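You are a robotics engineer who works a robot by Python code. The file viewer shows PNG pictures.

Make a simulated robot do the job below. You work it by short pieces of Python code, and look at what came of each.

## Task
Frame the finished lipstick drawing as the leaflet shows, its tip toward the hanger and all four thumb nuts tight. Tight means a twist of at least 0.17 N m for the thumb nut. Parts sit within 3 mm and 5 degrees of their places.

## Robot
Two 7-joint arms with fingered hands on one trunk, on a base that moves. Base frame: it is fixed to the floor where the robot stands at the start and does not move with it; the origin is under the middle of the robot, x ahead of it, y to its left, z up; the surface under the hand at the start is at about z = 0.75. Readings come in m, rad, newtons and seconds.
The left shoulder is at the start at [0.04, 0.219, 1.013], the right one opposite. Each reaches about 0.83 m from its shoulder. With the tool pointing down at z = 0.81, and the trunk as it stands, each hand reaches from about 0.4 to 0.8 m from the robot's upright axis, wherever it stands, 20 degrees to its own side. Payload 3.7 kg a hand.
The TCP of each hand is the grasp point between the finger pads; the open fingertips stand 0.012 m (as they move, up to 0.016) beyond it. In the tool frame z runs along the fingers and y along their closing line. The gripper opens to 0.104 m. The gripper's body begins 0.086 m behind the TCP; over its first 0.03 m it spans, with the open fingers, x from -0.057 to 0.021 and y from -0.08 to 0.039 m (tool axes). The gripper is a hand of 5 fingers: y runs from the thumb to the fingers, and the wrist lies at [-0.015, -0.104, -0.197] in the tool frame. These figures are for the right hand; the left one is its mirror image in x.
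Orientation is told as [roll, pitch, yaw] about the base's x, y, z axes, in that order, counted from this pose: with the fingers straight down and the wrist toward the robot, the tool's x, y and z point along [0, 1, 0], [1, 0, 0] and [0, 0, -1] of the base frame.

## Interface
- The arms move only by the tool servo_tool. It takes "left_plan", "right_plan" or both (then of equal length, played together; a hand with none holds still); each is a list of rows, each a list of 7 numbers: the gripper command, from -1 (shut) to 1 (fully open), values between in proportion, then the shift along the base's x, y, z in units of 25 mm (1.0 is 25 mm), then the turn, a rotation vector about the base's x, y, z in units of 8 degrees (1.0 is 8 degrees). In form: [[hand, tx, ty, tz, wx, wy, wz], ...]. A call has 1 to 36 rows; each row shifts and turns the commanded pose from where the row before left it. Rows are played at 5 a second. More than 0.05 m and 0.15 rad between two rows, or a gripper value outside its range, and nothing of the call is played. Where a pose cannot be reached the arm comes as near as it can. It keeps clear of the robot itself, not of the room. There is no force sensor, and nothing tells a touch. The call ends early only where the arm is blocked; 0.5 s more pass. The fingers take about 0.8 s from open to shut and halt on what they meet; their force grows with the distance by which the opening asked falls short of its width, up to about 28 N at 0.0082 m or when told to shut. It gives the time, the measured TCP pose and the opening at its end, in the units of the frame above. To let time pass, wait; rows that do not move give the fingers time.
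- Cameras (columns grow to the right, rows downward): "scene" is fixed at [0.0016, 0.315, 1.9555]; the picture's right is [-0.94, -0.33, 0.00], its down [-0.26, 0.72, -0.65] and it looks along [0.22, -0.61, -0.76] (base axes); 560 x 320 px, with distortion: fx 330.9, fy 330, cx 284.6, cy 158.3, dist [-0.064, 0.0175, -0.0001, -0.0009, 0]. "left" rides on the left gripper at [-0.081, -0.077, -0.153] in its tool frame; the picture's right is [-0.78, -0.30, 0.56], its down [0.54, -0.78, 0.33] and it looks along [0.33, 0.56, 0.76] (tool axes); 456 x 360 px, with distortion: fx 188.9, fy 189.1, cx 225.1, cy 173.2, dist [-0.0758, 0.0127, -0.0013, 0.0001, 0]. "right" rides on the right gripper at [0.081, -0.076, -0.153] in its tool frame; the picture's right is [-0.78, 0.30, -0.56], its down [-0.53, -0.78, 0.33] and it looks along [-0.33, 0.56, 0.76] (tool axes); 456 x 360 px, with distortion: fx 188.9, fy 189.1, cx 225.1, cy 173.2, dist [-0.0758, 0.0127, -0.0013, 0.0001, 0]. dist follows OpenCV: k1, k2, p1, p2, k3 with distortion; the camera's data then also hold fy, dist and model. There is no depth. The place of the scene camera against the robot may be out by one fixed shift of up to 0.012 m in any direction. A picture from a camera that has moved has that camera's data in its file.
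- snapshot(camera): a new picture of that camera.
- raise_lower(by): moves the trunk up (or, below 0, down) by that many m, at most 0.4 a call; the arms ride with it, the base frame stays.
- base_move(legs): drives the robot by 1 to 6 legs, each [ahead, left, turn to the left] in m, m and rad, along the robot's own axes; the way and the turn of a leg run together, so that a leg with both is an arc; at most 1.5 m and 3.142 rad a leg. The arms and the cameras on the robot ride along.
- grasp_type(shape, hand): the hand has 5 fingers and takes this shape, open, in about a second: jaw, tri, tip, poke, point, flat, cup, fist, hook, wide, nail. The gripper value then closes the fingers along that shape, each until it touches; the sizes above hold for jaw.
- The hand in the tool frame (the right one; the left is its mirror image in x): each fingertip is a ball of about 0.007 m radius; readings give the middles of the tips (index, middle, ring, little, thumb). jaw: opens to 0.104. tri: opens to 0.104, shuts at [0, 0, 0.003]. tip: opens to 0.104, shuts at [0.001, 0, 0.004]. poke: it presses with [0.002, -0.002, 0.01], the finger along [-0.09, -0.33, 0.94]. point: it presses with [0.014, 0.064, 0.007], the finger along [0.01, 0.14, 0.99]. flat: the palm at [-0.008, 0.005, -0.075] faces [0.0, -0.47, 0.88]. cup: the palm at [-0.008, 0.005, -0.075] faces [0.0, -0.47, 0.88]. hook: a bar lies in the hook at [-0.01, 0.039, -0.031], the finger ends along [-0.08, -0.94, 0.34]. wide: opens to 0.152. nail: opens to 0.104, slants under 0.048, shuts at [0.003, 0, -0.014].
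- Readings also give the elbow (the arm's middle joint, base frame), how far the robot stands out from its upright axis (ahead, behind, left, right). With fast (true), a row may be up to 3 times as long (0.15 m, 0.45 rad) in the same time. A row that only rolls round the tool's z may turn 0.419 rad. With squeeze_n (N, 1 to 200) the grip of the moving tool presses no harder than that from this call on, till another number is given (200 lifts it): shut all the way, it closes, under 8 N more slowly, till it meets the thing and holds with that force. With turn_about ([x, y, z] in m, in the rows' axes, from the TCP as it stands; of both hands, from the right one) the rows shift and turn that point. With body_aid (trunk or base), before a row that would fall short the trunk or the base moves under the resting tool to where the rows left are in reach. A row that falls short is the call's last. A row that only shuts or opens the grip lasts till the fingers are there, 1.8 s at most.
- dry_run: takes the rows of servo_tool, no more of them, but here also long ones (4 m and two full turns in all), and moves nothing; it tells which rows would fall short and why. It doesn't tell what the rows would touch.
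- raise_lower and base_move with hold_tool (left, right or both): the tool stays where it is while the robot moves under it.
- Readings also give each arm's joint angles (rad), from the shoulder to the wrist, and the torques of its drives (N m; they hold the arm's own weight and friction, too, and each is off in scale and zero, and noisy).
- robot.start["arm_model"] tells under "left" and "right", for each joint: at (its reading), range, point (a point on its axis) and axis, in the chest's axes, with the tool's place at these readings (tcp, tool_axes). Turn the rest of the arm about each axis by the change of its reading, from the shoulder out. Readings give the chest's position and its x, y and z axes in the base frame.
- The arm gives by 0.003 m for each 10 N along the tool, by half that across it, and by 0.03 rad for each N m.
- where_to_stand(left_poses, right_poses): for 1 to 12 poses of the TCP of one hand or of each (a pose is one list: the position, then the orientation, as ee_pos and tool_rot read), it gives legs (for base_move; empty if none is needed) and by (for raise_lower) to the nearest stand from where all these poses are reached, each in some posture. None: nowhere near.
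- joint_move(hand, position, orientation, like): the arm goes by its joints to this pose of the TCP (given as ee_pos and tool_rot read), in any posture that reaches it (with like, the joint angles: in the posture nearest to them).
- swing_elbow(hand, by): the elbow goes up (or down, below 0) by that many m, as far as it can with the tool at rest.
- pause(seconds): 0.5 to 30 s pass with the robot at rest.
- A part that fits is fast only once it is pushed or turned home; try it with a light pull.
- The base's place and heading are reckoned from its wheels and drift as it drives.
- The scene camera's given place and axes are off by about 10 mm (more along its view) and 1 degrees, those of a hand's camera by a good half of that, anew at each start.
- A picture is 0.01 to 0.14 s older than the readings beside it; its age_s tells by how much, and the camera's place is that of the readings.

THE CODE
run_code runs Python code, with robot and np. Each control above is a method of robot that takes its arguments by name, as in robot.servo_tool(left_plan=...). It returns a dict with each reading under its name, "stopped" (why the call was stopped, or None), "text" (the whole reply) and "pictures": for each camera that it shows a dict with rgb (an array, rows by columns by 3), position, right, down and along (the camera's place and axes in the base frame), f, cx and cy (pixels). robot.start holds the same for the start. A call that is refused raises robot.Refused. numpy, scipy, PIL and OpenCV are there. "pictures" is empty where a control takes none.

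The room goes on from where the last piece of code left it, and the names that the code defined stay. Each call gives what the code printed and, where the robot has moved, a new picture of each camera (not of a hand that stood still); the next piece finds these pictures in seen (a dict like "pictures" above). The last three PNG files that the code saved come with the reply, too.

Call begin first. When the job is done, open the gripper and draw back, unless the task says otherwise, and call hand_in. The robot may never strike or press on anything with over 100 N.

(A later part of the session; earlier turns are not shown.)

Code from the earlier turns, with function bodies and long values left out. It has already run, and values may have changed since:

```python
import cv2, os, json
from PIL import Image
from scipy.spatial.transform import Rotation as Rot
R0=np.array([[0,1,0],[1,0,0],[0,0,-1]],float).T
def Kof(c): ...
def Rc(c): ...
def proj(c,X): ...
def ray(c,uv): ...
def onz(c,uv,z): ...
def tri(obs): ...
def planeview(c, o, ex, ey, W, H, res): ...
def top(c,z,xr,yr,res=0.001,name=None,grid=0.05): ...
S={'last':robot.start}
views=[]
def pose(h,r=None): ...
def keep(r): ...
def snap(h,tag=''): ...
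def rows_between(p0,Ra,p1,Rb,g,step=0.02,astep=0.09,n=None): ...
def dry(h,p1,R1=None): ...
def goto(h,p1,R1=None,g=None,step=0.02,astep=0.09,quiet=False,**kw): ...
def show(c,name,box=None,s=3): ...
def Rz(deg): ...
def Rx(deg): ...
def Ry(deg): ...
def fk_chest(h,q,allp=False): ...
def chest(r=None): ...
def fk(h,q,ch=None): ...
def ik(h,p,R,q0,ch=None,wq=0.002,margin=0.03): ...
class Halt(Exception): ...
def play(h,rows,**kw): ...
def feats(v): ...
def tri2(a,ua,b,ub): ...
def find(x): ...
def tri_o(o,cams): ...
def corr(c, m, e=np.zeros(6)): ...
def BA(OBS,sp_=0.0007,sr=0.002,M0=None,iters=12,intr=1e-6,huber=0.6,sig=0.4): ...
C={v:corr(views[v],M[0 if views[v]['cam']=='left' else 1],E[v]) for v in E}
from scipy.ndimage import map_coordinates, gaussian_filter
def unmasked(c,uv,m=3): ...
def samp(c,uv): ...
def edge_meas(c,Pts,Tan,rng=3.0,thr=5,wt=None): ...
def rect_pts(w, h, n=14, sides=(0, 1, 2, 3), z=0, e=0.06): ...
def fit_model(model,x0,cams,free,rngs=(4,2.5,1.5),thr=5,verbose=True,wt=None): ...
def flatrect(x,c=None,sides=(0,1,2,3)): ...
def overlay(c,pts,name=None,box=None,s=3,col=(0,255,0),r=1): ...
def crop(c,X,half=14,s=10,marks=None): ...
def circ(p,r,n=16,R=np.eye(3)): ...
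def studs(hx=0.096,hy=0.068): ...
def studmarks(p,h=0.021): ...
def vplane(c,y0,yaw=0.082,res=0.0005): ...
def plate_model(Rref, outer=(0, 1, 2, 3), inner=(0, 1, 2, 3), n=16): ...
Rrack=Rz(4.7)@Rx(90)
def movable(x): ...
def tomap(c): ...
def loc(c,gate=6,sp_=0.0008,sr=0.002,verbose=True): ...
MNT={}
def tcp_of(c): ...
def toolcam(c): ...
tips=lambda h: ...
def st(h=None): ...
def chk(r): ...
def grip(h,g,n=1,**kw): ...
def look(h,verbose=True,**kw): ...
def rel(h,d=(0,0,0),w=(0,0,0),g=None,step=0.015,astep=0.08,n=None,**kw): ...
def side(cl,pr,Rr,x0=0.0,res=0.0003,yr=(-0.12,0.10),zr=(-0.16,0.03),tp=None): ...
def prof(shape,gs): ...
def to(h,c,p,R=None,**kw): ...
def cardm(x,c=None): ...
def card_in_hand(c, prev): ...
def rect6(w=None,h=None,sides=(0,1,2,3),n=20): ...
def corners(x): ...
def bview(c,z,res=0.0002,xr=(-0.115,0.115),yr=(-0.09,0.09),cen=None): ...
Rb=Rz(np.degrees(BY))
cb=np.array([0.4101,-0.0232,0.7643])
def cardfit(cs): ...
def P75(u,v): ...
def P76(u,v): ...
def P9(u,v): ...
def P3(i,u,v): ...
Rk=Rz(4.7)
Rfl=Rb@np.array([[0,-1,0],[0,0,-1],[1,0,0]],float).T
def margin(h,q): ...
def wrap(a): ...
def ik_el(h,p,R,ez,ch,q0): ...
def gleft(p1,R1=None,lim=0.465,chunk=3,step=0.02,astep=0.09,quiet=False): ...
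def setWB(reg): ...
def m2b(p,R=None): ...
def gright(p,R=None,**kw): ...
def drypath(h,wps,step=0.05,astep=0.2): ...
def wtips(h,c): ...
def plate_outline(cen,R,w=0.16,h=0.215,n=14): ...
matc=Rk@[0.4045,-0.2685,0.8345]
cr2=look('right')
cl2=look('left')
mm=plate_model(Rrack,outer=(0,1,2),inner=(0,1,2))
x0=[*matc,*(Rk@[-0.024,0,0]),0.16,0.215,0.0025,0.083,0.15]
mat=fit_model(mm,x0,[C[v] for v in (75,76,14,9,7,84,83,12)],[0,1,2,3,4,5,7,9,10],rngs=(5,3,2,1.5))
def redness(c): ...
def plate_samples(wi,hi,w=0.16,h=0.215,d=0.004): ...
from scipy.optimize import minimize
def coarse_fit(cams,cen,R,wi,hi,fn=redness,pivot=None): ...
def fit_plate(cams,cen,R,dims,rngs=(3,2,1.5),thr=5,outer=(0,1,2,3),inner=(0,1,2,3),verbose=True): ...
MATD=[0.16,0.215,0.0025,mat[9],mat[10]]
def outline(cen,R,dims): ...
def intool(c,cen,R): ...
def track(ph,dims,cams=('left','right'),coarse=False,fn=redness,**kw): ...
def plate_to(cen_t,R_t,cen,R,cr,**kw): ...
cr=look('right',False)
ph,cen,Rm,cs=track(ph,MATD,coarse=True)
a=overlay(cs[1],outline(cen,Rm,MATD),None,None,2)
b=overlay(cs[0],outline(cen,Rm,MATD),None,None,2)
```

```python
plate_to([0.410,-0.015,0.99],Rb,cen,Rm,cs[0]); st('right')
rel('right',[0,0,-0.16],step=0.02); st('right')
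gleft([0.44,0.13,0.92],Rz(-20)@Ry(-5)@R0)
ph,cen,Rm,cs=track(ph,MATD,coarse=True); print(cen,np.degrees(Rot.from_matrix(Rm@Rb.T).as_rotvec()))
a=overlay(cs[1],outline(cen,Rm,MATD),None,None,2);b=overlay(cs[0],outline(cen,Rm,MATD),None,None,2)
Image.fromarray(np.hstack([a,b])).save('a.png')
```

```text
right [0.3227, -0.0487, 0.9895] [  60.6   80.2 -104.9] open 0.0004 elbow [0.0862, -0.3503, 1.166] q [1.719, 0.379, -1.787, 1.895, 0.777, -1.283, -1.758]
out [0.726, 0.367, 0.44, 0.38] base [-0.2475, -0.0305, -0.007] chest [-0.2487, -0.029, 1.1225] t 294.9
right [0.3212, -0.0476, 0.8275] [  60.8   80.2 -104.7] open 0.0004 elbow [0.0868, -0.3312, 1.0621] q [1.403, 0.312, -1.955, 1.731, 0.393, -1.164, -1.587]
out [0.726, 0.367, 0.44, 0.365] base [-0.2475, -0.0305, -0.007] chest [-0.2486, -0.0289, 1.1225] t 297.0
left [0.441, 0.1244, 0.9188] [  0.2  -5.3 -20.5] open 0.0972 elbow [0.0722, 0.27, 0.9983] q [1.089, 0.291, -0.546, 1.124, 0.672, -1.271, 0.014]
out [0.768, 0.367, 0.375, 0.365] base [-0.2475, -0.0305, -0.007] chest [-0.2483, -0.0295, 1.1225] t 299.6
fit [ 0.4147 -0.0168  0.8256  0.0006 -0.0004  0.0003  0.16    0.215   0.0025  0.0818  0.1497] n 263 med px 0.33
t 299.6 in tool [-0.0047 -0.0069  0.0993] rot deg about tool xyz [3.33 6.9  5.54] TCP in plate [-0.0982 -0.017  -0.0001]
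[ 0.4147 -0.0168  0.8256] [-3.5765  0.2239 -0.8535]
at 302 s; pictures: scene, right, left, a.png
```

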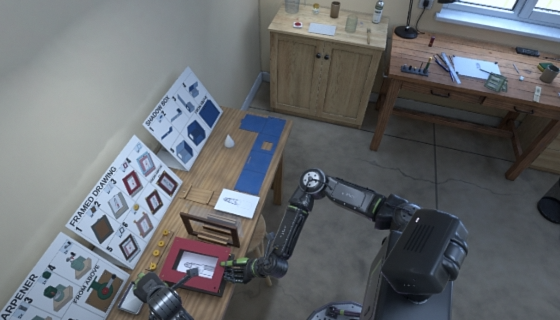

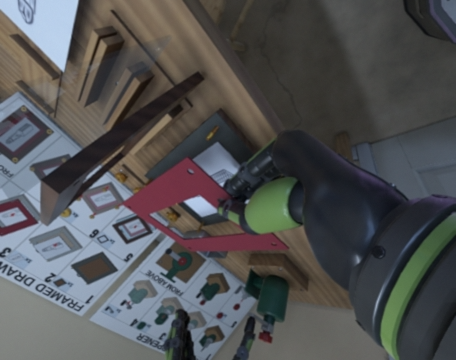

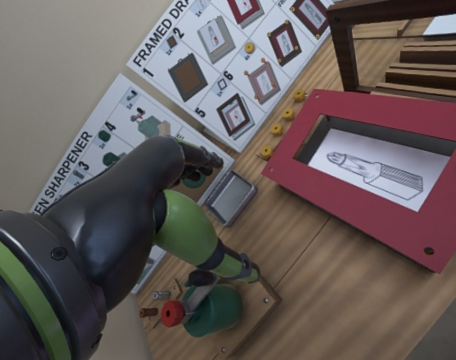

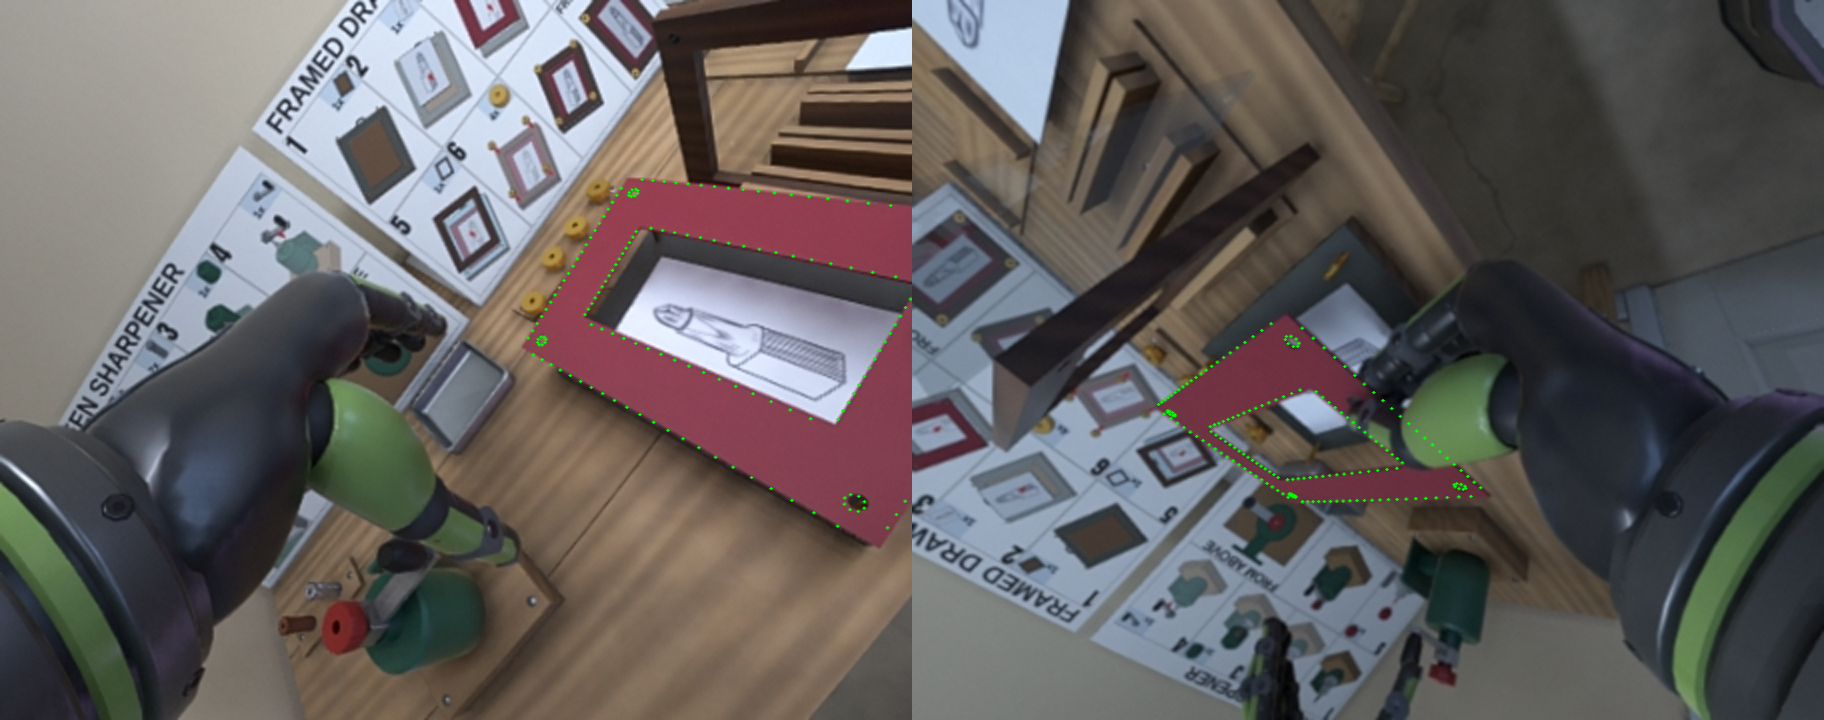

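```python
def virt(h,p,R):
    c=dict(views[0] if h=='left' else views[1]); t,Rm_=MNT[h]; c['position']=np.array(p)+R@t; c['right'],c['down'],c['along']=(R@Rm_).T; return c
tgt=np.vstack([rect_pts(0.17,0.225,5,e=0)[0]@Rb.T+cb+[0,0,z] for z in (0.0,0.035)])
best=[]
rng_=np.random.default_rng(0)
for i in range(6000):
    p=np.array([rng_.uniform(0.36,0.52),rng_.uniform(0.0,0.14),rng_.uniform(0.87,0.95)]); a=(rng_.uniform(-60,45),rng_.uniform(-25,20),rng_.uniform(-30,15))
    R=Rx(a[2])@Rz(a[0])@Ry(a[1])@R0; c=virt('left',p,R)
    if not unmasked(c,proj(c,tgt),8).all(): continue
    w=p+R@[0.015,-0.104,-0.197]
    if np.linalg.norm(w-[-0.21,0.19,1.12])>0.58: continue
    best.append((np.linalg.norm(tgt-c['position'],axis=1).max(),p,a,c['position']))
best.sort(key=lambda b:b[0])
for b in best[:8]: print(np.round(b[0],3),b[1],np.round(b[2]),b[3])
# studs: silhouette fit
def studmodel(x,c):
    P_=[];T=[]
    for k in range(4):
        p=np.array([x[2*k],x[2*k+1],0]); d=p-c['position']; n=np.array([-d[1],d[0],0]); n/=np.linalg.norm(n)
        for z,r in [(z,x[8]) for z in (0.7665,0.768,0.7695,0.771)]+[(z,x[9]) for z in (0.777,0.779,0.781)]:
            for s in (1,-1): P_.append(p+[0,0,z]+s*r*n);T.append([0,0,1])
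    return np.array(P_),np.array(T,float)
sv=[C[v] for v in (4,9,10,66,67,68,69,70,74,75,76,80,81,82,57,61)]
xs=fit_model(studmodel,[*studs(0.095,0.0675)[:,:2].ravel(),0.0022,0.0025],sv,range(10),rngs=(1.2,1,1),thr=6)
ST=np.c_[xs[:8].reshape(4,2),np.full(4,0.7643)]; print((ST-cb)@Rb)
rows=[]
for k,vs in ((0,(67,68,75,81,57)),(1,(67,68,75,70,57)),(2,(67,68,78,80,57)),(3,(68,75,76,84,9))):
    p=ST[k]; rows.append(np.hstack([crop(C[v],p+[0,0,0.011],marks=studmarks(p,0.022)) for v in vs]))
Image.fromarray(np.vstack(rows)).save('a.png')
```

```text
0.324 [0.3669 0.073  0.8806] [38. 20.  1.] [ 0.3991 -0.0073  1.0473]
0.339 [0.4023 0.061  0.9062] [34. 12. -1.] [ 0.411  -0.0271  1.0718]
0.352 [0.3876 0.0725 0.9056] [41.  4. -8.] [ 0.3901 -0.0088  1.0749]
0.354 [0.3935 0.0655 0.8991] [30.  6. -9.] [ 0.3793 -0.008   1.0713]
0.355 [0.3751 0.048  0.8849] [18.  4. -7.] [ 0.3366 -0.028   1.0523]
0.356 [0.3688 0.0598 0.9161] [32. 13.  6.] [ 0.3765 -0.0457  1.0714]
0.357 [0.3917 0.0678 0.9291] [42. 14.  4.] [ 0.4155 -0.0286  1.0886]
0.358 [0.3769 0.0427 0.9005] [10. 16.  2.] [ 0.3591 -0.048   1.064 ]
fit [ 0.493   0.0572  0.5142 -0.0753  0.3057  0.0289  0.3258 -0.1034  0.0024  0.0024] n 514 med px 0.27
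[[ 0.094   0.067   0.    ]
 [ 0.0951 -0.0671  0.    ]
 [-0.0954  0.0672  0.    ]
 [-0.0954 -0.0666  0.    ]]
at 302 s; pictures: a.png
```

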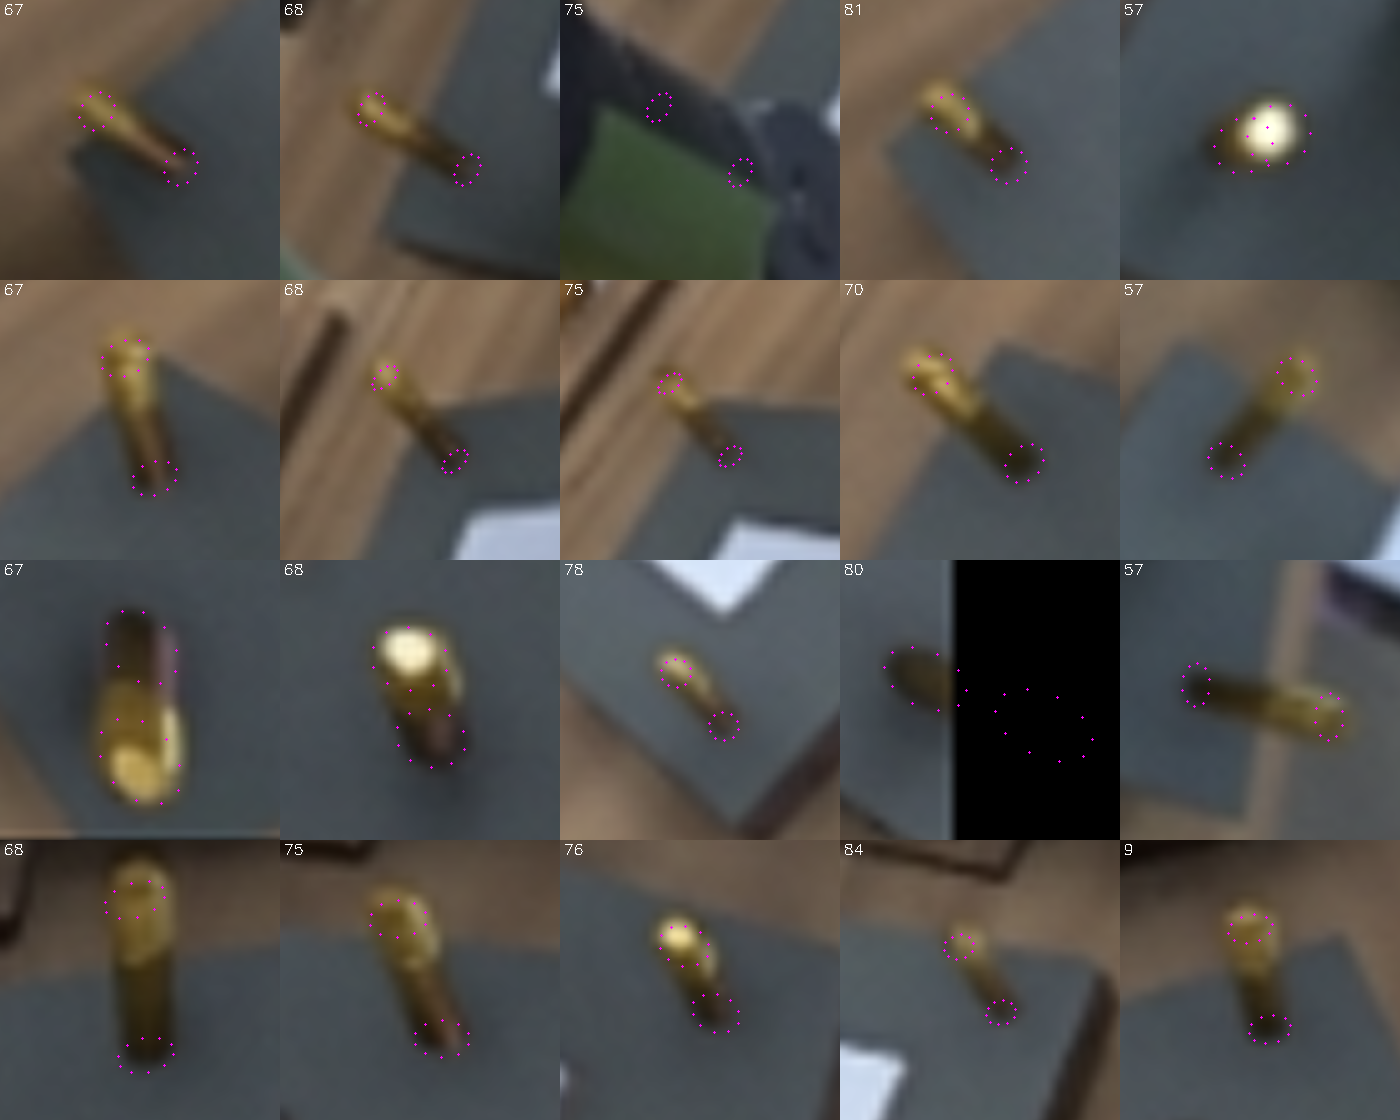

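```python
OBSP=np.array([0.392,0.068,0.90]); OBSR=Rx(-1)@Rz(35)@Ry(14)@R0
drypath('left',[(OBSP+[0,0,0.02],OBSR),(OBSP,OBSR)])
gleft(OBSP+[0,0.01,0.03],OBSR,quiet=True); gleft(OBSP,OBSR)
ph,cen,Rm,cs=track(ph,MATD,coarse=True); print(cen,np.degrees(Rot.from_matrix(Rm@Rb.T).as_rotvec())); print(cs[1]['e'],cs[0]['e'])
c1,R1=fit_plate([cs[1]],cen,Rm,MATD); print(c1,np.degrees(Rot.from_matrix(R1@Rb.T).as_rotvec()))
c2,R2=fit_plate([cs[0]],cen,Rm,MATD); print(c2,np.degrees(Rot.from_matrix(R2@Rb.T).as_rotvec()))
overlay(cs[1],outline(c1,R1,MATD),'a.png',(216,0,456,360),4);
```

```text
[6, 7] every row is in reach
left fingertips at the last pose, as now bent (base frame): [[0.442, 0.093, 0.883], [0.433, 0.107, 0.881], [0.426, 0.121, 0.885], [0.417, 0.135, 0.903], [0.346, 0.033, 0.914]]
left [0.3911, 0.0636, 0.8999] [-1.  14.4 34.4] open 0.0972 elbow [0.0876, 0.1736, 1.018] q [1.18, 0.002, -0.586, 0.942, 0.239, -1.77, 1.016]
out [0.71, 0.367, 0.282, 0.366] base [-0.2475, -0.0305, -0.007] chest [-0.2486, -0.03, 1.1237] t 309.2
fit [ 0.4143 -0.0164  0.8259 -0.0191 -0.0059 -0.0068  0.16    0.215   0.0025  0.0818  0.1497] n 276 med px 0.35
t 309.2 in tool [-0.0059 -0.0066  0.0993] rot deg about tool xyz [3.21 6.61 5.15] TCP in plate [-0.0981 -0.0176 -0.0001]
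[ 0.4143 -0.0164  0.8259] [-3.9509  0.4204 -0.5555]
[-0.0004 -0.0004  0.      0.0007  0.001  -0.0015] [ 0.001  -0.0002  0.0001 -0.0046  0.0005 -0.0027]
fit [ 0.4146 -0.0168  0.8258  0.0054  0.0103  0.0017  0.16    0.215   0.0025  0.0818  0.1497] n 152 med px 0.29
[ 0.4146 -0.0168  0.8258] [-3.6437  1.0067 -0.4364]
fit [ 0.4099 -0.0173  0.8284  0.0083  0.0121  0.0017  0.16    0.215   0.0025  0.0818  0.1497] n 116 med px 0.15
[ 0.4099 -0.0173  0.8284] [-3.479   1.1142 -0.434 ]
at 311 s; pictures: scene, left, a.png
```

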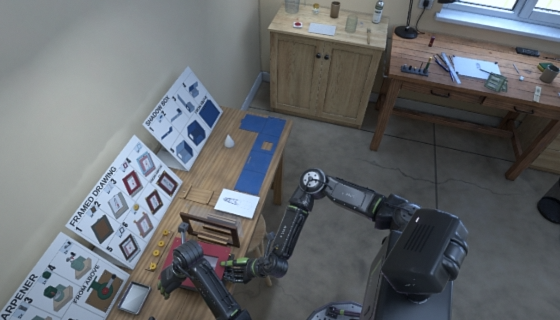

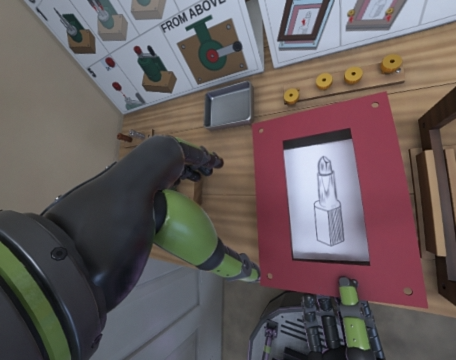

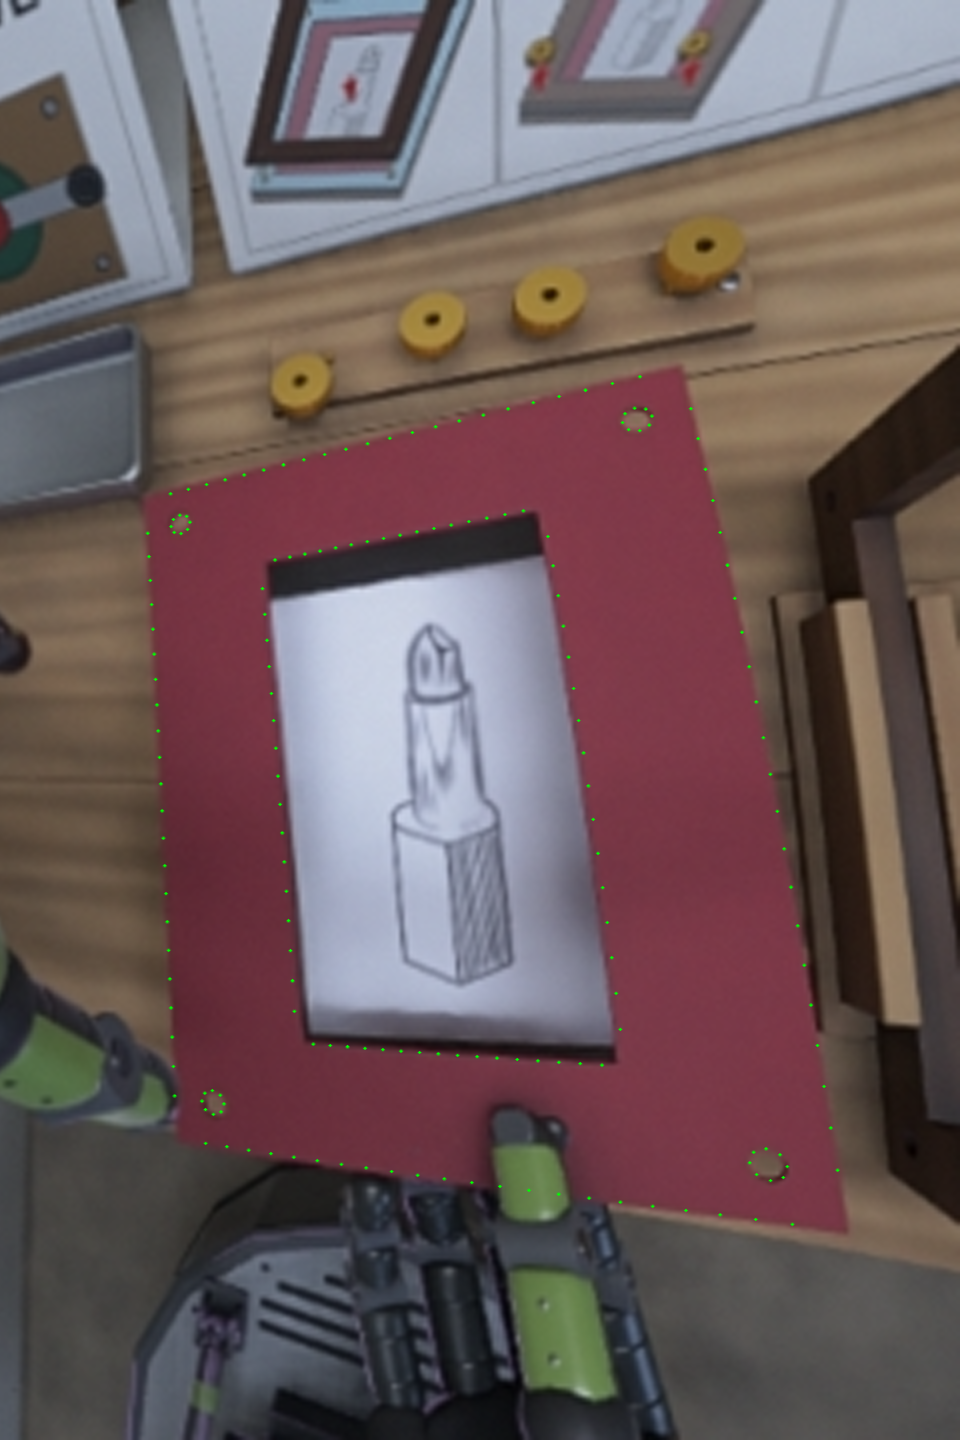

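```python
def plate_model(Rref,outer=(0,1,2,3),inner=(0,1,2,3),n=16,holes=True):
    def model(x,c):
        R=Rot.from_rotvec(x[3:6]).as_matrix()@Rref; cl=R.T@(c['position']-x[:3]); P_=[];T=[]
        for (w,h,sides,sg) in ((x[6],x[7],outer,1),(x[9],x[10],inner,-1)):
            for s in sides:
                nrm=np.array([[1,0,0],[0,1,0],[-1,0,0],[0,-1,0]][s]); d=[h/2,w/2][s%2]
                wall_vis=sg*(cl@nrm-d)>0
                z=np.sign(cl[2])*x[8]/2*(-1 if wall_vis else 1)
                p,t=rect_pts(w,h,n,(s,),z); P_.append(p);T.append(t)
        return np.vstack(P_)@R.T+x[:3],np.vstack(T)@R.T
    return model
m=plate_model(Rm,n=22)
x=fit_model(m,[*cen,0,0,0,*MATD],cs,[0,1,2,3,4,5,6,7,9,10],rngs=(2,1.5,1.5))
x1=fit_model(m,[*c1,0,0,0,*MATD],cs[1:],[0,1,2,3,4,5,6,9,10],rngs=(2,1.5,1.5))
x2=fit_model(m,[*c2,0,0,0,*MATD],cs[:1],[0,1,2,3,4,5,6,9,10],rngs=(2,1.5,1.5))
def pview(c,cen,R,res=0.0002,hx=0.118,hy=0.09,z=0):
    return planeview(c,cen+R@[hx,hy,z],-R[:,1],-R[:,0],int(2*hy/res),int(2*hx/res),res).copy()
Rx1=Rot.from_rotvec(x1[3:6]).as_matrix()@Rm
im=pview(cs[1],x1[:3],Rx1,z=0.00125)
for p in outline(np.zeros(3),np.eye(3),x1[6:]): cv2.circle(im,(int(round((0.09-p[1])/0.0002)),int(round((0.118-p[0])/0.0002))),1,(0,255,0),-1)
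Image.fromarray(im).save('a.png')
```

```text
fit [ 0.4144 -0.0172  0.8264  0.0157  0.0046  0.0033  0.1593  0.2154  0.0025  0.0776  0.1488] n 292 med px 0.15
fit [ 0.4145 -0.0172  0.827   0.0174  0.0084  0.0027  0.159   0.215   0.0025  0.0773  0.1484] n 169 med px 0.11
fit [ 0.411  -0.0173  0.828   0.0158  0.0153  0.0018  0.1592  0.215   0.0025  0.0803  0.1515] n 124 med px 0.12
at 311 s; pictures: a.png
```

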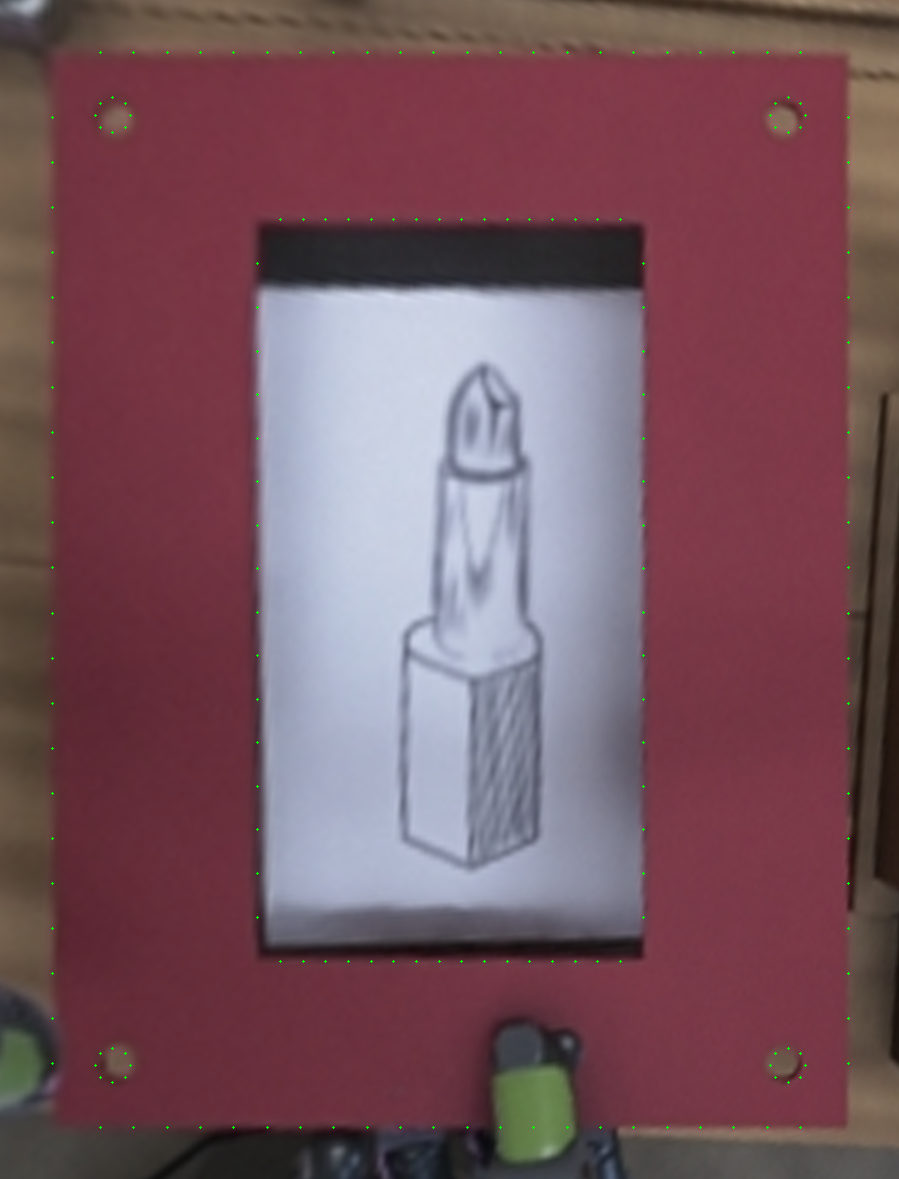

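```python
x=fit_model(m,[*cen,0,0,0,0.16,0.216,0.0025,0.078,0.149],cs,[0,1,2,3,4,5,8,9,10],rngs=(2,1.5,1.5))
MATD=[0.16,0.216,0.0025,x[9],x[10]]
HOL=np.array([[0.095,0.067,0],[0.095,-0.067,0],[-0.095,0.067,0],[-0.095,-0.067,0]])
cb2=cb+Rb@[-0.0003,0.0001,0]; ST=cb2+HOL@Rb.T; STOP=0.7885
def outline(cen,R,dims):
    P_=[rect_pts(dims[0],dims[1],22)[0]]+([rect_pts(dims[3],dims[4],16)[0]] if dims[3] else [])+[circ(h+[0,0,dims[2]/2],0.0035,8) for h in HOL]
    return np.vstack(P_)@R.T+cen
def report(cen,R,t):
    H=(HOL-[0,0,t/2])@R.T+cen; d=(H-ST)@Rb*1000
    print('hole-stud (mm; x,y, underside above board) FL,FR,NL,NR:',np.round(d,1).tolist(),'rot',np.round(np.degrees(Rot.from_matrix(Rb.T@R).as_rotvec()),2))
def target(theta,zfar,t):
    R=Rb@Ry(theta); far=cb2+Rb@[0.095,0,0]; far[2]=zfar
    return far-R@[0.095,0,-t/2],R
ph,cen,Rm,cs=track(ph,MATD,rngs=(2,1.5)); report(cen,Rm,0.0025)
plate_to(*target(6,0.797,0.0025),cen,Rm,cs[0],step=0.008,astep=0.04)
ph,cen,Rm,cs=track(ph,MATD); report(cen,Rm,0.0025)
c1,R1=fit_plate([cs[1]],cen,Rm,MATD); report(c1,R1,0.0025)
print('tips',(wtips('right',cs[0])-cb)@Rb)
overlay(cs[1],outline(c1,R1,MATD),'a.png',(216,60,456,360),4);show(cs[0],'b.png',(100,80,330,300),4)
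```

```text
fit [ 0.4144 -0.0171  0.8262  0.0144  0.005   0.003   0.16    0.216   0.0016  0.0776  0.1486] n 291 med px 0.15
fit [ 0.4144 -0.0171  0.8263  0.0149  0.0063  0.0035  0.16    0.216   0.0025  0.0776  0.1486] n 291 med px 0.23
t 309.2 in tool [-0.0051 -0.007   0.099 ] rot deg about tool xyz [3.05 6.34 6.05] TCP in plate [-0.098  -0.0165 -0.0006]
hole-stud (mm; x,y, underside above board) FL,FR,NL,NR: [[5.8, 4.5, 55.2], [5.1, 4.6, 62.1], [5.8, 5.7, 59.3], [5.1, 5.9, 66.2]] rot [-2.93  1.24 -0.35]
fit [ 0.4112 -0.025   0.8079 -0.0088 -0.0012 -0.0114  0.16    0.216   0.0025  0.0776  0.1486] n 292 med px 0.20
t 317.5 in tool [-0.0051 -0.007   0.0993] rot deg about tool xyz [2.99 7.06 5.63] TCP in plate [-0.0981 -0.0177 -0.0007]
hole-stud (mm; x,y, underside above board) FL,FR,NL,NR: [[1.7, -3.7, 32.5], [-0.7, -3.7, 33.1], [2.7, -0.3, 51.6], [0.3, -0.3, 52.3]] rot [-0.23  5.79 -1.01]
fit [ 0.4113 -0.0249  0.8082 -0.0004  0.0011 -0.      0.16    0.216   0.0025  0.0776  0.1486] n 173 med px 0.14
hole-stud (mm; x,y, underside above board) FL,FR,NL,NR: [[1.8, -3.7, 32.7], [-0.6, -3.6, 33.3], [2.8, -0.3, 52.0], [0.4, -0.2, 52.7]] rot [-0.24  5.85 -1.02]
tips [[-0.0922 -0.0241  0.0487]
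 [-0.0946 -0.0072  0.0472]
 [-0.1006  0.0089  0.0488]
 [-0.1142  0.0225  0.0502]
 [-0.0933 -0.0181  0.0592]]
at 319 s; pictures: scene, right, a.png, b.png
```

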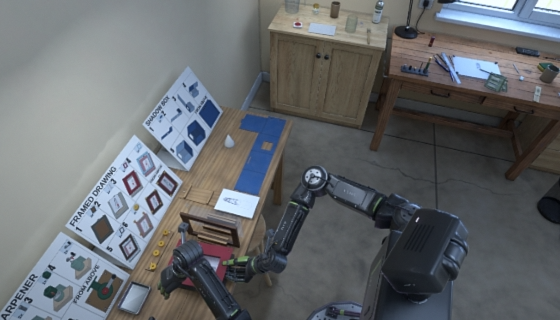

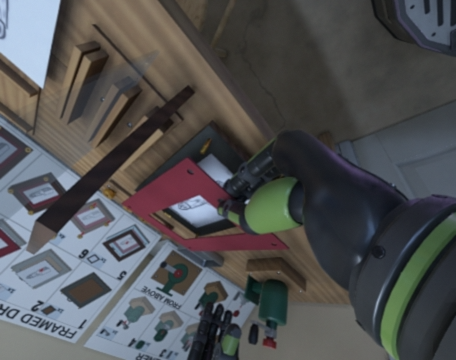

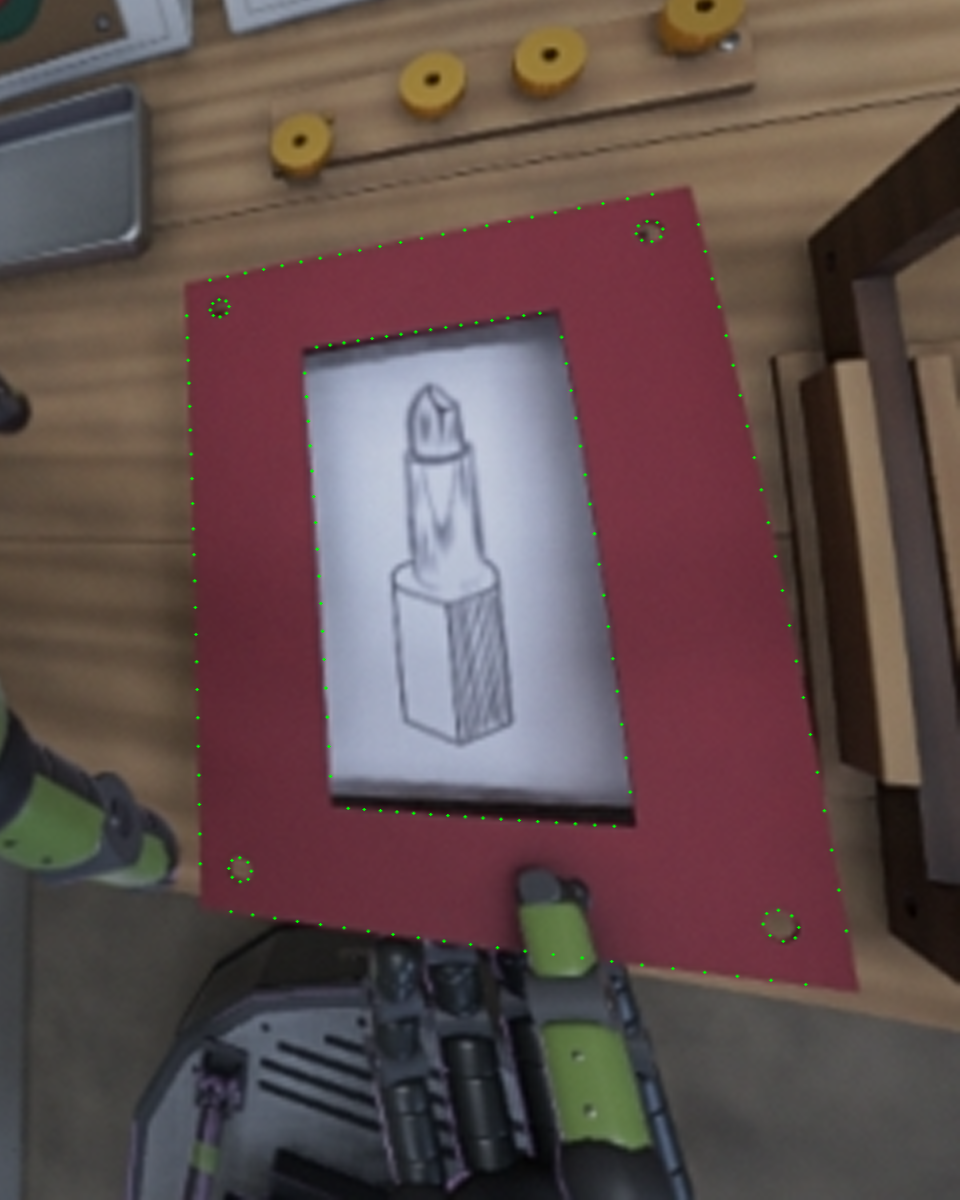

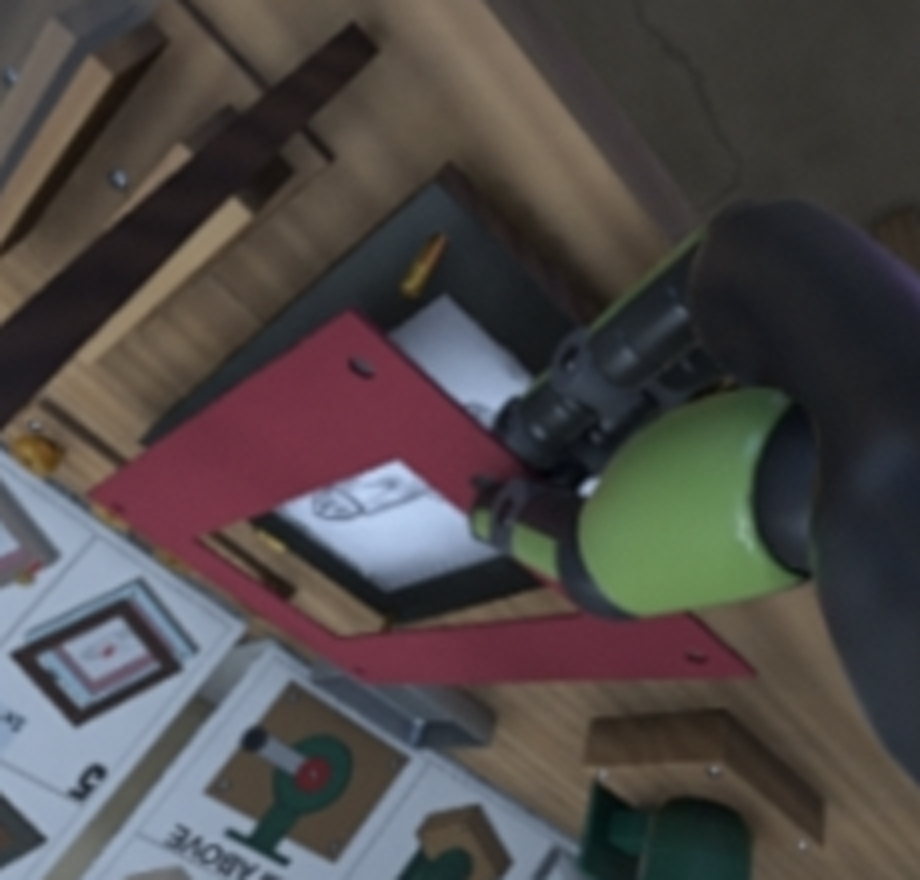

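```python
MATD[2]=0.002
def meas(dims,**kw):
    global ph,cen,Rm,cs
    cr=look('right',False); cl=look('left',False); cs=[cr,cl]
    cen=cr['p']+cr['R']@ph[0]; Rm=cr['R']@ph[1]
    cen,Rm=fit_plate([cl,cl,cr],cen,Rm,dims,verbose=False,**kw); ph=(cr['R'].T@(cen-cr['p']),cr['R'].T@Rm)
    report(cen,Rm,dims[2])
    return ((HOL-[0,0,dims[2]/2])@Rm.T+cen-ST)@Rb*1000
def servo(theta,zfar,dims,n=4,tol=0.5,gain=0.8,first=1.0):
    for i in range(n):
        ct,Rt=target(theta,zfar,dims[2]); g=first if i==0 else gain
        ct=cen+g*(ct-cen); Rt=Rot.from_rotvec(g*Rot.from_matrix(Rt@Rm.T).as_rotvec()).as_matrix()@Rm
        plate_to(ct,Rt,cen,Rm,cs[0],step=0.005,astep=0.03)
        d=meas(dims)
        if np.abs(d[:2,:2]).max()<tol and np.abs(d[2:,1]).max()<tol*1.4: break
    return d
d=servo(4,0.7920,MATD,n=5)
overlay(cs[1],outline(cen,Rm,MATD),'a.png',(216,60,456,360),4);
```

```text
hole-stud (mm; x,y, underside above board) FL,FR,NL,NR: [[-0.2, 2.2, 27.1], [0.0, 2.2, 27.8], [0.2, 1.9, 40.0], [0.5, 1.9, 40.8]] rot [-0.33  3.91  0.1 ]
hole-stud (mm; x,y, underside above board) FL,FR,NL,NR: [[-0.4, 2.1, 26.3], [1.5, 2.1, 29.3], [0.1, -0.4, 39.5], [2.0, -0.4, 42.5]] rot [-1.31  3.99  0.79]
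hole-stud (mm; x,y, underside above board) FL,FR,NL,NR: [[-1.0, 0.9, 26.0], [-0.2, 0.9, 27.3], [-0.5, -0.0, 40.2], [0.3, -0.0, 41.5]] rot [-0.57  4.29  0.32]
hole-stud (mm; x,y, underside above board) FL,FR,NL,NR: [[-0.4, -0.3, 27.8], [-0.8, -0.3, 27.6], [0.1, 0.3, 40.9], [-0.4, 0.3, 40.8]] rot [ 0.06  3.97 -0.18]
hole-stud (mm; x,y, underside above board) FL,FR,NL,NR: [[1.3, -2.7, 26.4], [-0.6, -2.7, 27.3], [1.8, 0.1, 40.1], [-0.1, 0.1, 40.9]] rot [-0.32  4.13 -0.83]
at 340 s; pictures: scene, right, a.png
```

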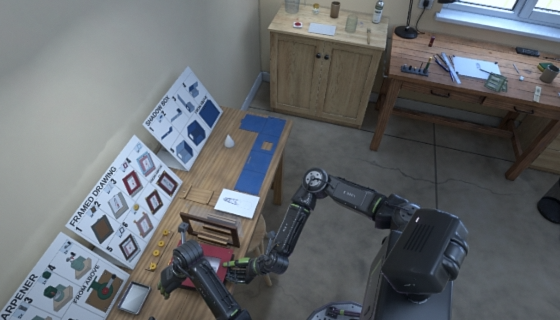

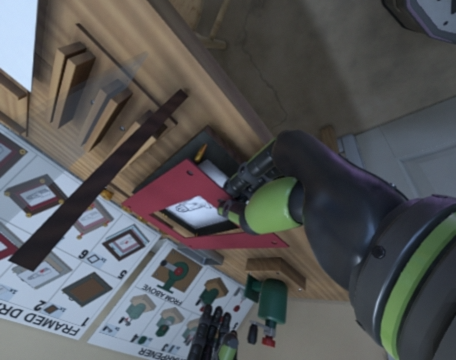

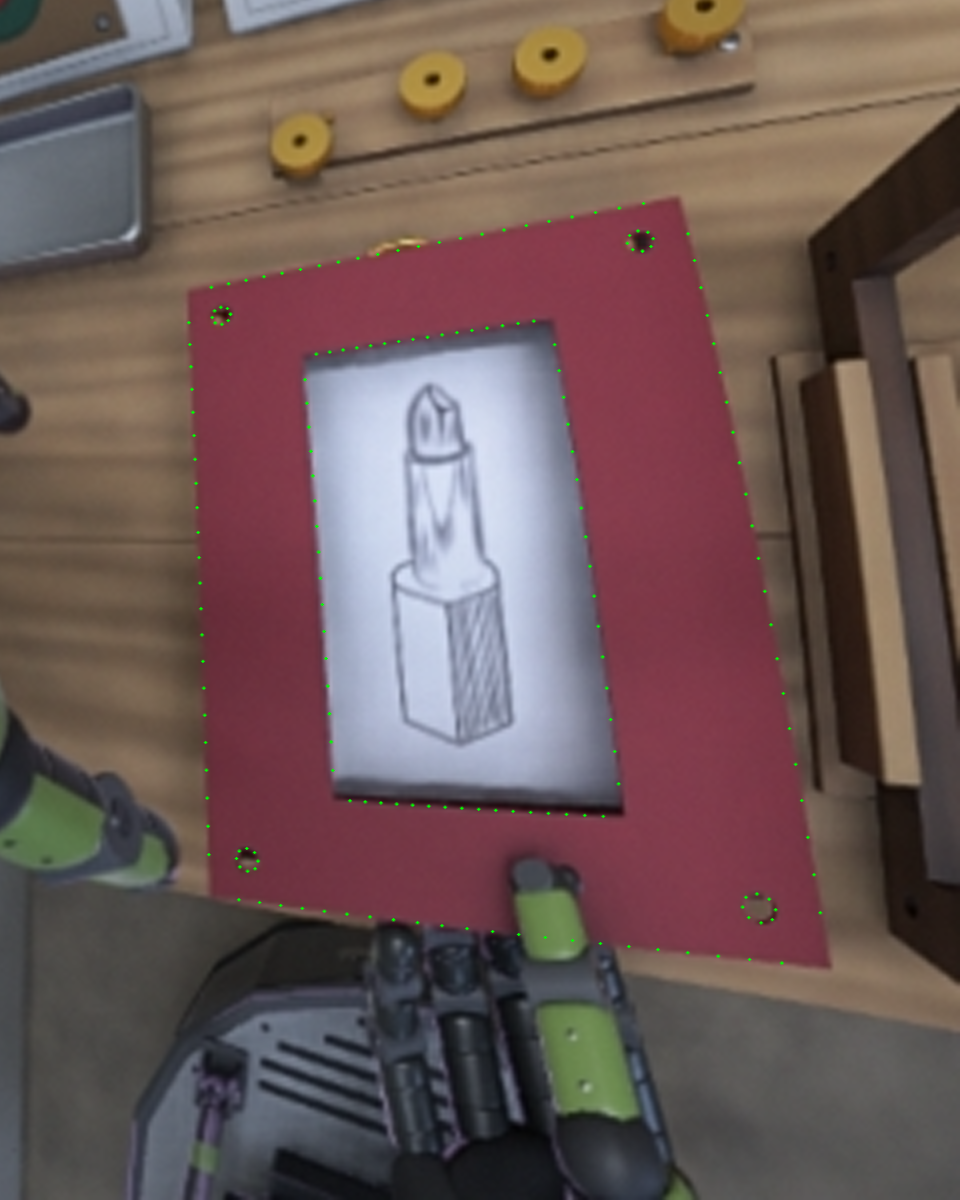

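```python
def hist():
    print('   t',S['last']['time_s'],'hand',np.round(np.degrees(Rot.from_matrix(cs[0]['R']@Rfl.T).as_rotvec()),2),cs[0]['p'],end=' '); intool(cs[0],cen,Rm)
for i in range(4):
    chk(robot.pause(seconds=0.6)); meas(MATD); hist()
print(tips('right'))
```

```text
hole-stud (mm; x,y, underside above board) FL,FR,NL,NR: [[1.3, -2.8, 26.4], [-0.6, -2.8, 27.1], [1.8, 0.0, 40.3], [-0.1, 0.0, 41.1]] rot [-0.28  4.22 -0.84]
   t 342.2 hand [-4.88  6.16  6.38] [ 0.3163 -0.0544  0.8053] in tool [-0.0045 -0.0062  0.0989] rot deg about tool xyz [2.58 7.08 3.9 ] TCP in plate [-0.0977 -0.0169 -0.001 ]
hole-stud (mm; x,y, underside above board) FL,FR,NL,NR: [[0.3, -1.0, 21.5], [-0.4, -1.0, 22.5], [1.3, 0.1, 40.7], [0.6, 0.1, 41.7]] rot [-0.41  5.78 -0.31]
   t 345.6 hand [-4.88  6.17  6.37] [ 0.3162 -0.0544  0.8053] in tool [-0.0055 -0.0042  0.0992] rot deg about tool xyz [1.03 6.5  3.82] TCP in plate [-0.098  -0.0169 -0.0016]
hole-stud (mm; x,y, underside above board) FL,FR,NL,NR: [[0.4, -1.3, 19.6], [-0.3, -1.2, 22.3], [1.5, 0.1, 40.1], [0.8, 0.2, 42.9]] rot [-1.17  6.21 -0.37]
   t 349.4 hand [-4.88  6.16  6.37] [ 0.3162 -0.0544  0.8052] in tool [-0.0055 -0.0039  0.0994] rot deg about tool xyz [0.55 6.58 3.09] TCP in plate [-0.0982 -0.017  -0.0023]
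hole-stud (mm; x,y, underside above board) FL,FR,NL,NR: [[0.3, -1.2, 20.1], [-0.5, -1.2, 22.2], [1.4, 0.2, 40.1], [0.6, 0.2, 42.2]] rot [-0.88  6.05 -0.38]
   t 353.1 hand [-4.89  6.16  6.4 ] [ 0.3164 -0.0544  0.8052] in tool [-0.0055 -0.0037  0.0991] rot deg about tool xyz [0.71 6.61 3.38] TCP in plate [-0.0978 -0.0171 -0.0018]
[[ 0.006   0.0026  0.0045]
 [-0.0112  0.0036  0.0038]
 [-0.027   0.0033 -0.0002]
 [-0.0422  0.001  -0.0122]
 [ 0.0004 -0.0068  0.0027]]
at 355 s; pictures: scene
```

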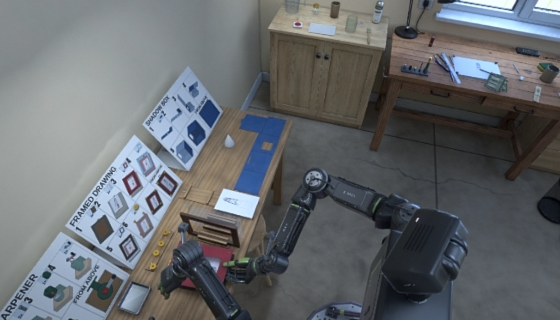

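```python
rel('right',np.array([0,0,-0.007])+Rb@[-0.0005,0.0002,0],step=0.003,squeeze_n=12)
d=meas(MATD); hist()
def holecrops(c,name,cen,R,dims,half=12,s=12,z=None):
    H=(HOL+[0,0,dims[2]/2])@R.T+cen
    ims=[crop(c,H[k],half,s,marks=np.vstack([circ(H[k],0.0035,12,R),circ([*ST[k,:2],STOP],0.0005,4)])) for k in range(4)]
    im=np.hstack(ims)
    if name: Image.fromarray(im).save(name)
    return im
holecrops(cs[1],'a.png',cen,Rm,MATD); show(cs[0],'b.png',(100,80,330,300),4)
```

```text
hole-stud (mm; x,y, underside above board) FL,FR,NL,NR: [[-0.2, -0.0, 5.5], [-0.4, 0.5, 16.7], [1.3, 2.3, 29.5], [1.1, 2.7, 40.7]] rot [-4.78  7.26 -0.38]
   t 357.6 hand [-4.84  6.16  6.59] [ 0.3162 -0.0542  0.7987] in tool [-0.007  -0.0023  0.0997] rot deg about tool xyz [-0.72  6.99 -0.48] TCP in plate [-0.0981 -0.0191 -0.0036]
at 359 s; pictures: scene, right, a.png, b.png
```

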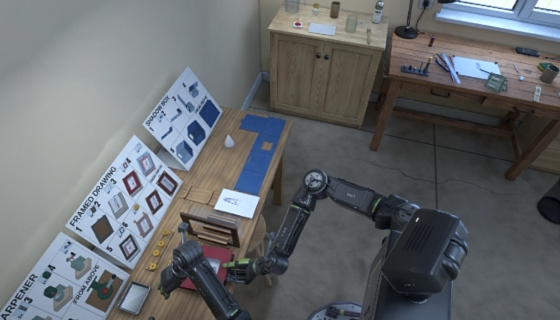

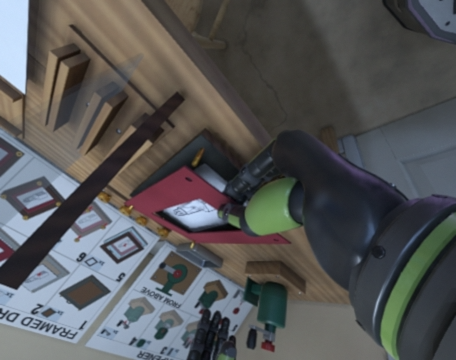

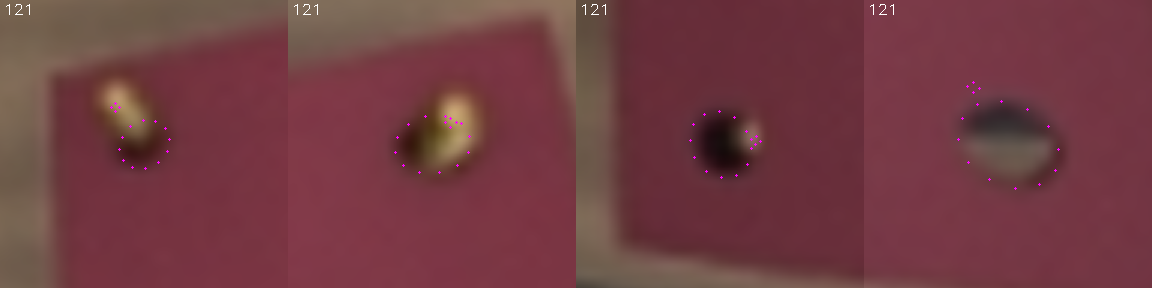

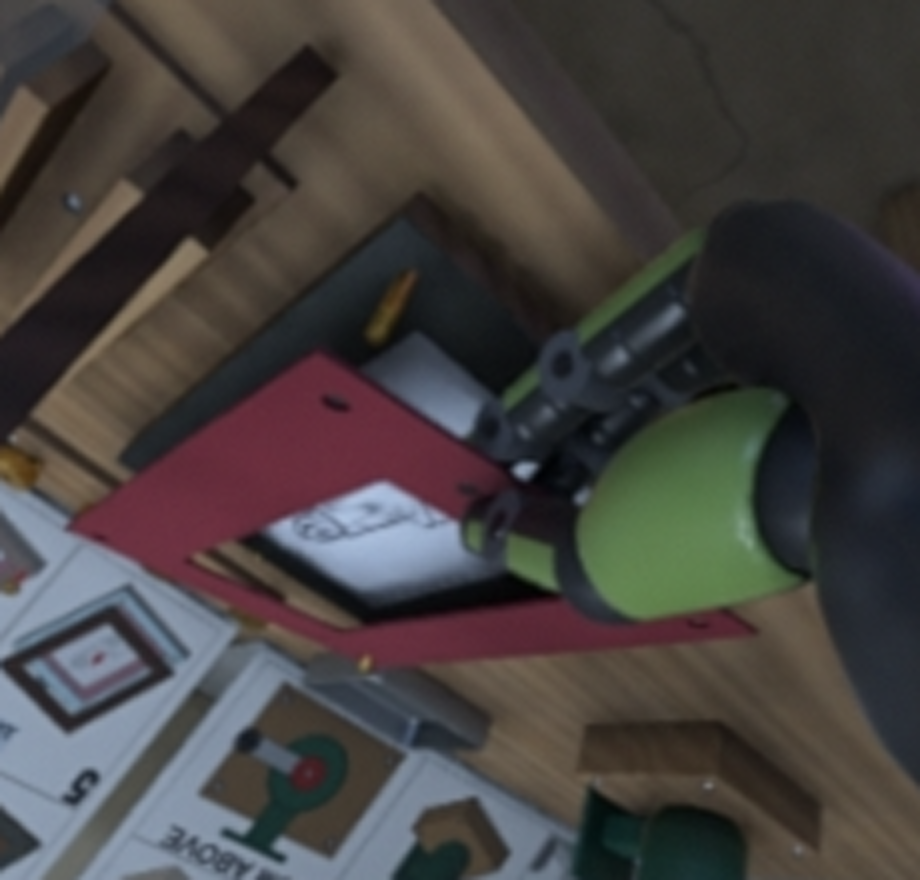

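```python
plate_to(*target(5.5,0.7745,0.002),cen,Rm,cs[0],step=0.003,astep=0.025); d=meas(MATD); hist()
if np.abs(d[2:,1]).max()>0.6:
    rel('right',Rb@[0,-d[2:,1].mean()/1000,0]); d=meas(MATD); hist()
holecrops(cs[1],'a.png',cen,Rm,MATD); show(cs[0],'b.png',(100,80,330,300),4)
```

```text
hole-stud (mm; x,y, underside above board) FL,FR,NL,NR: [[-0.6, -0.6, 11.9], [-0.4, -0.4, 5.2], [0.6, -1.9, 33.1], [0.8, -1.7, 26.4]] rot [2.87 6.41 0.23]
   t 362.6 hand [0.21 4.66 7.05] [ 0.3161 -0.0573  0.7921] in tool [-0.0062 -0.0001  0.0998] rot deg about tool xyz [-1.64  6.74  2.34] TCP in plate [-0.0984 -0.0179 -0.0024]
hole-stud (mm; x,y, underside above board) FL,FR,NL,NR: [[0.1, -0.5, 11.9], [-0.3, -0.2, 4.0], [1.4, -1.2, 34.0], [1.0, -1.0, 26.1]] rot [3.39 6.67 0.03]
   t 366.5 hand [0.18 4.66 6.9 ] [ 0.3163 -0.0561  0.7918] in tool [-0.0057 -0.0002  0.0998] rot deg about tool xyz [-1.89  6.78  2.91] TCP in plate [-0.0983 -0.0175 -0.0028]
at 368 s; pictures: scene, right, a.png, b.png
```

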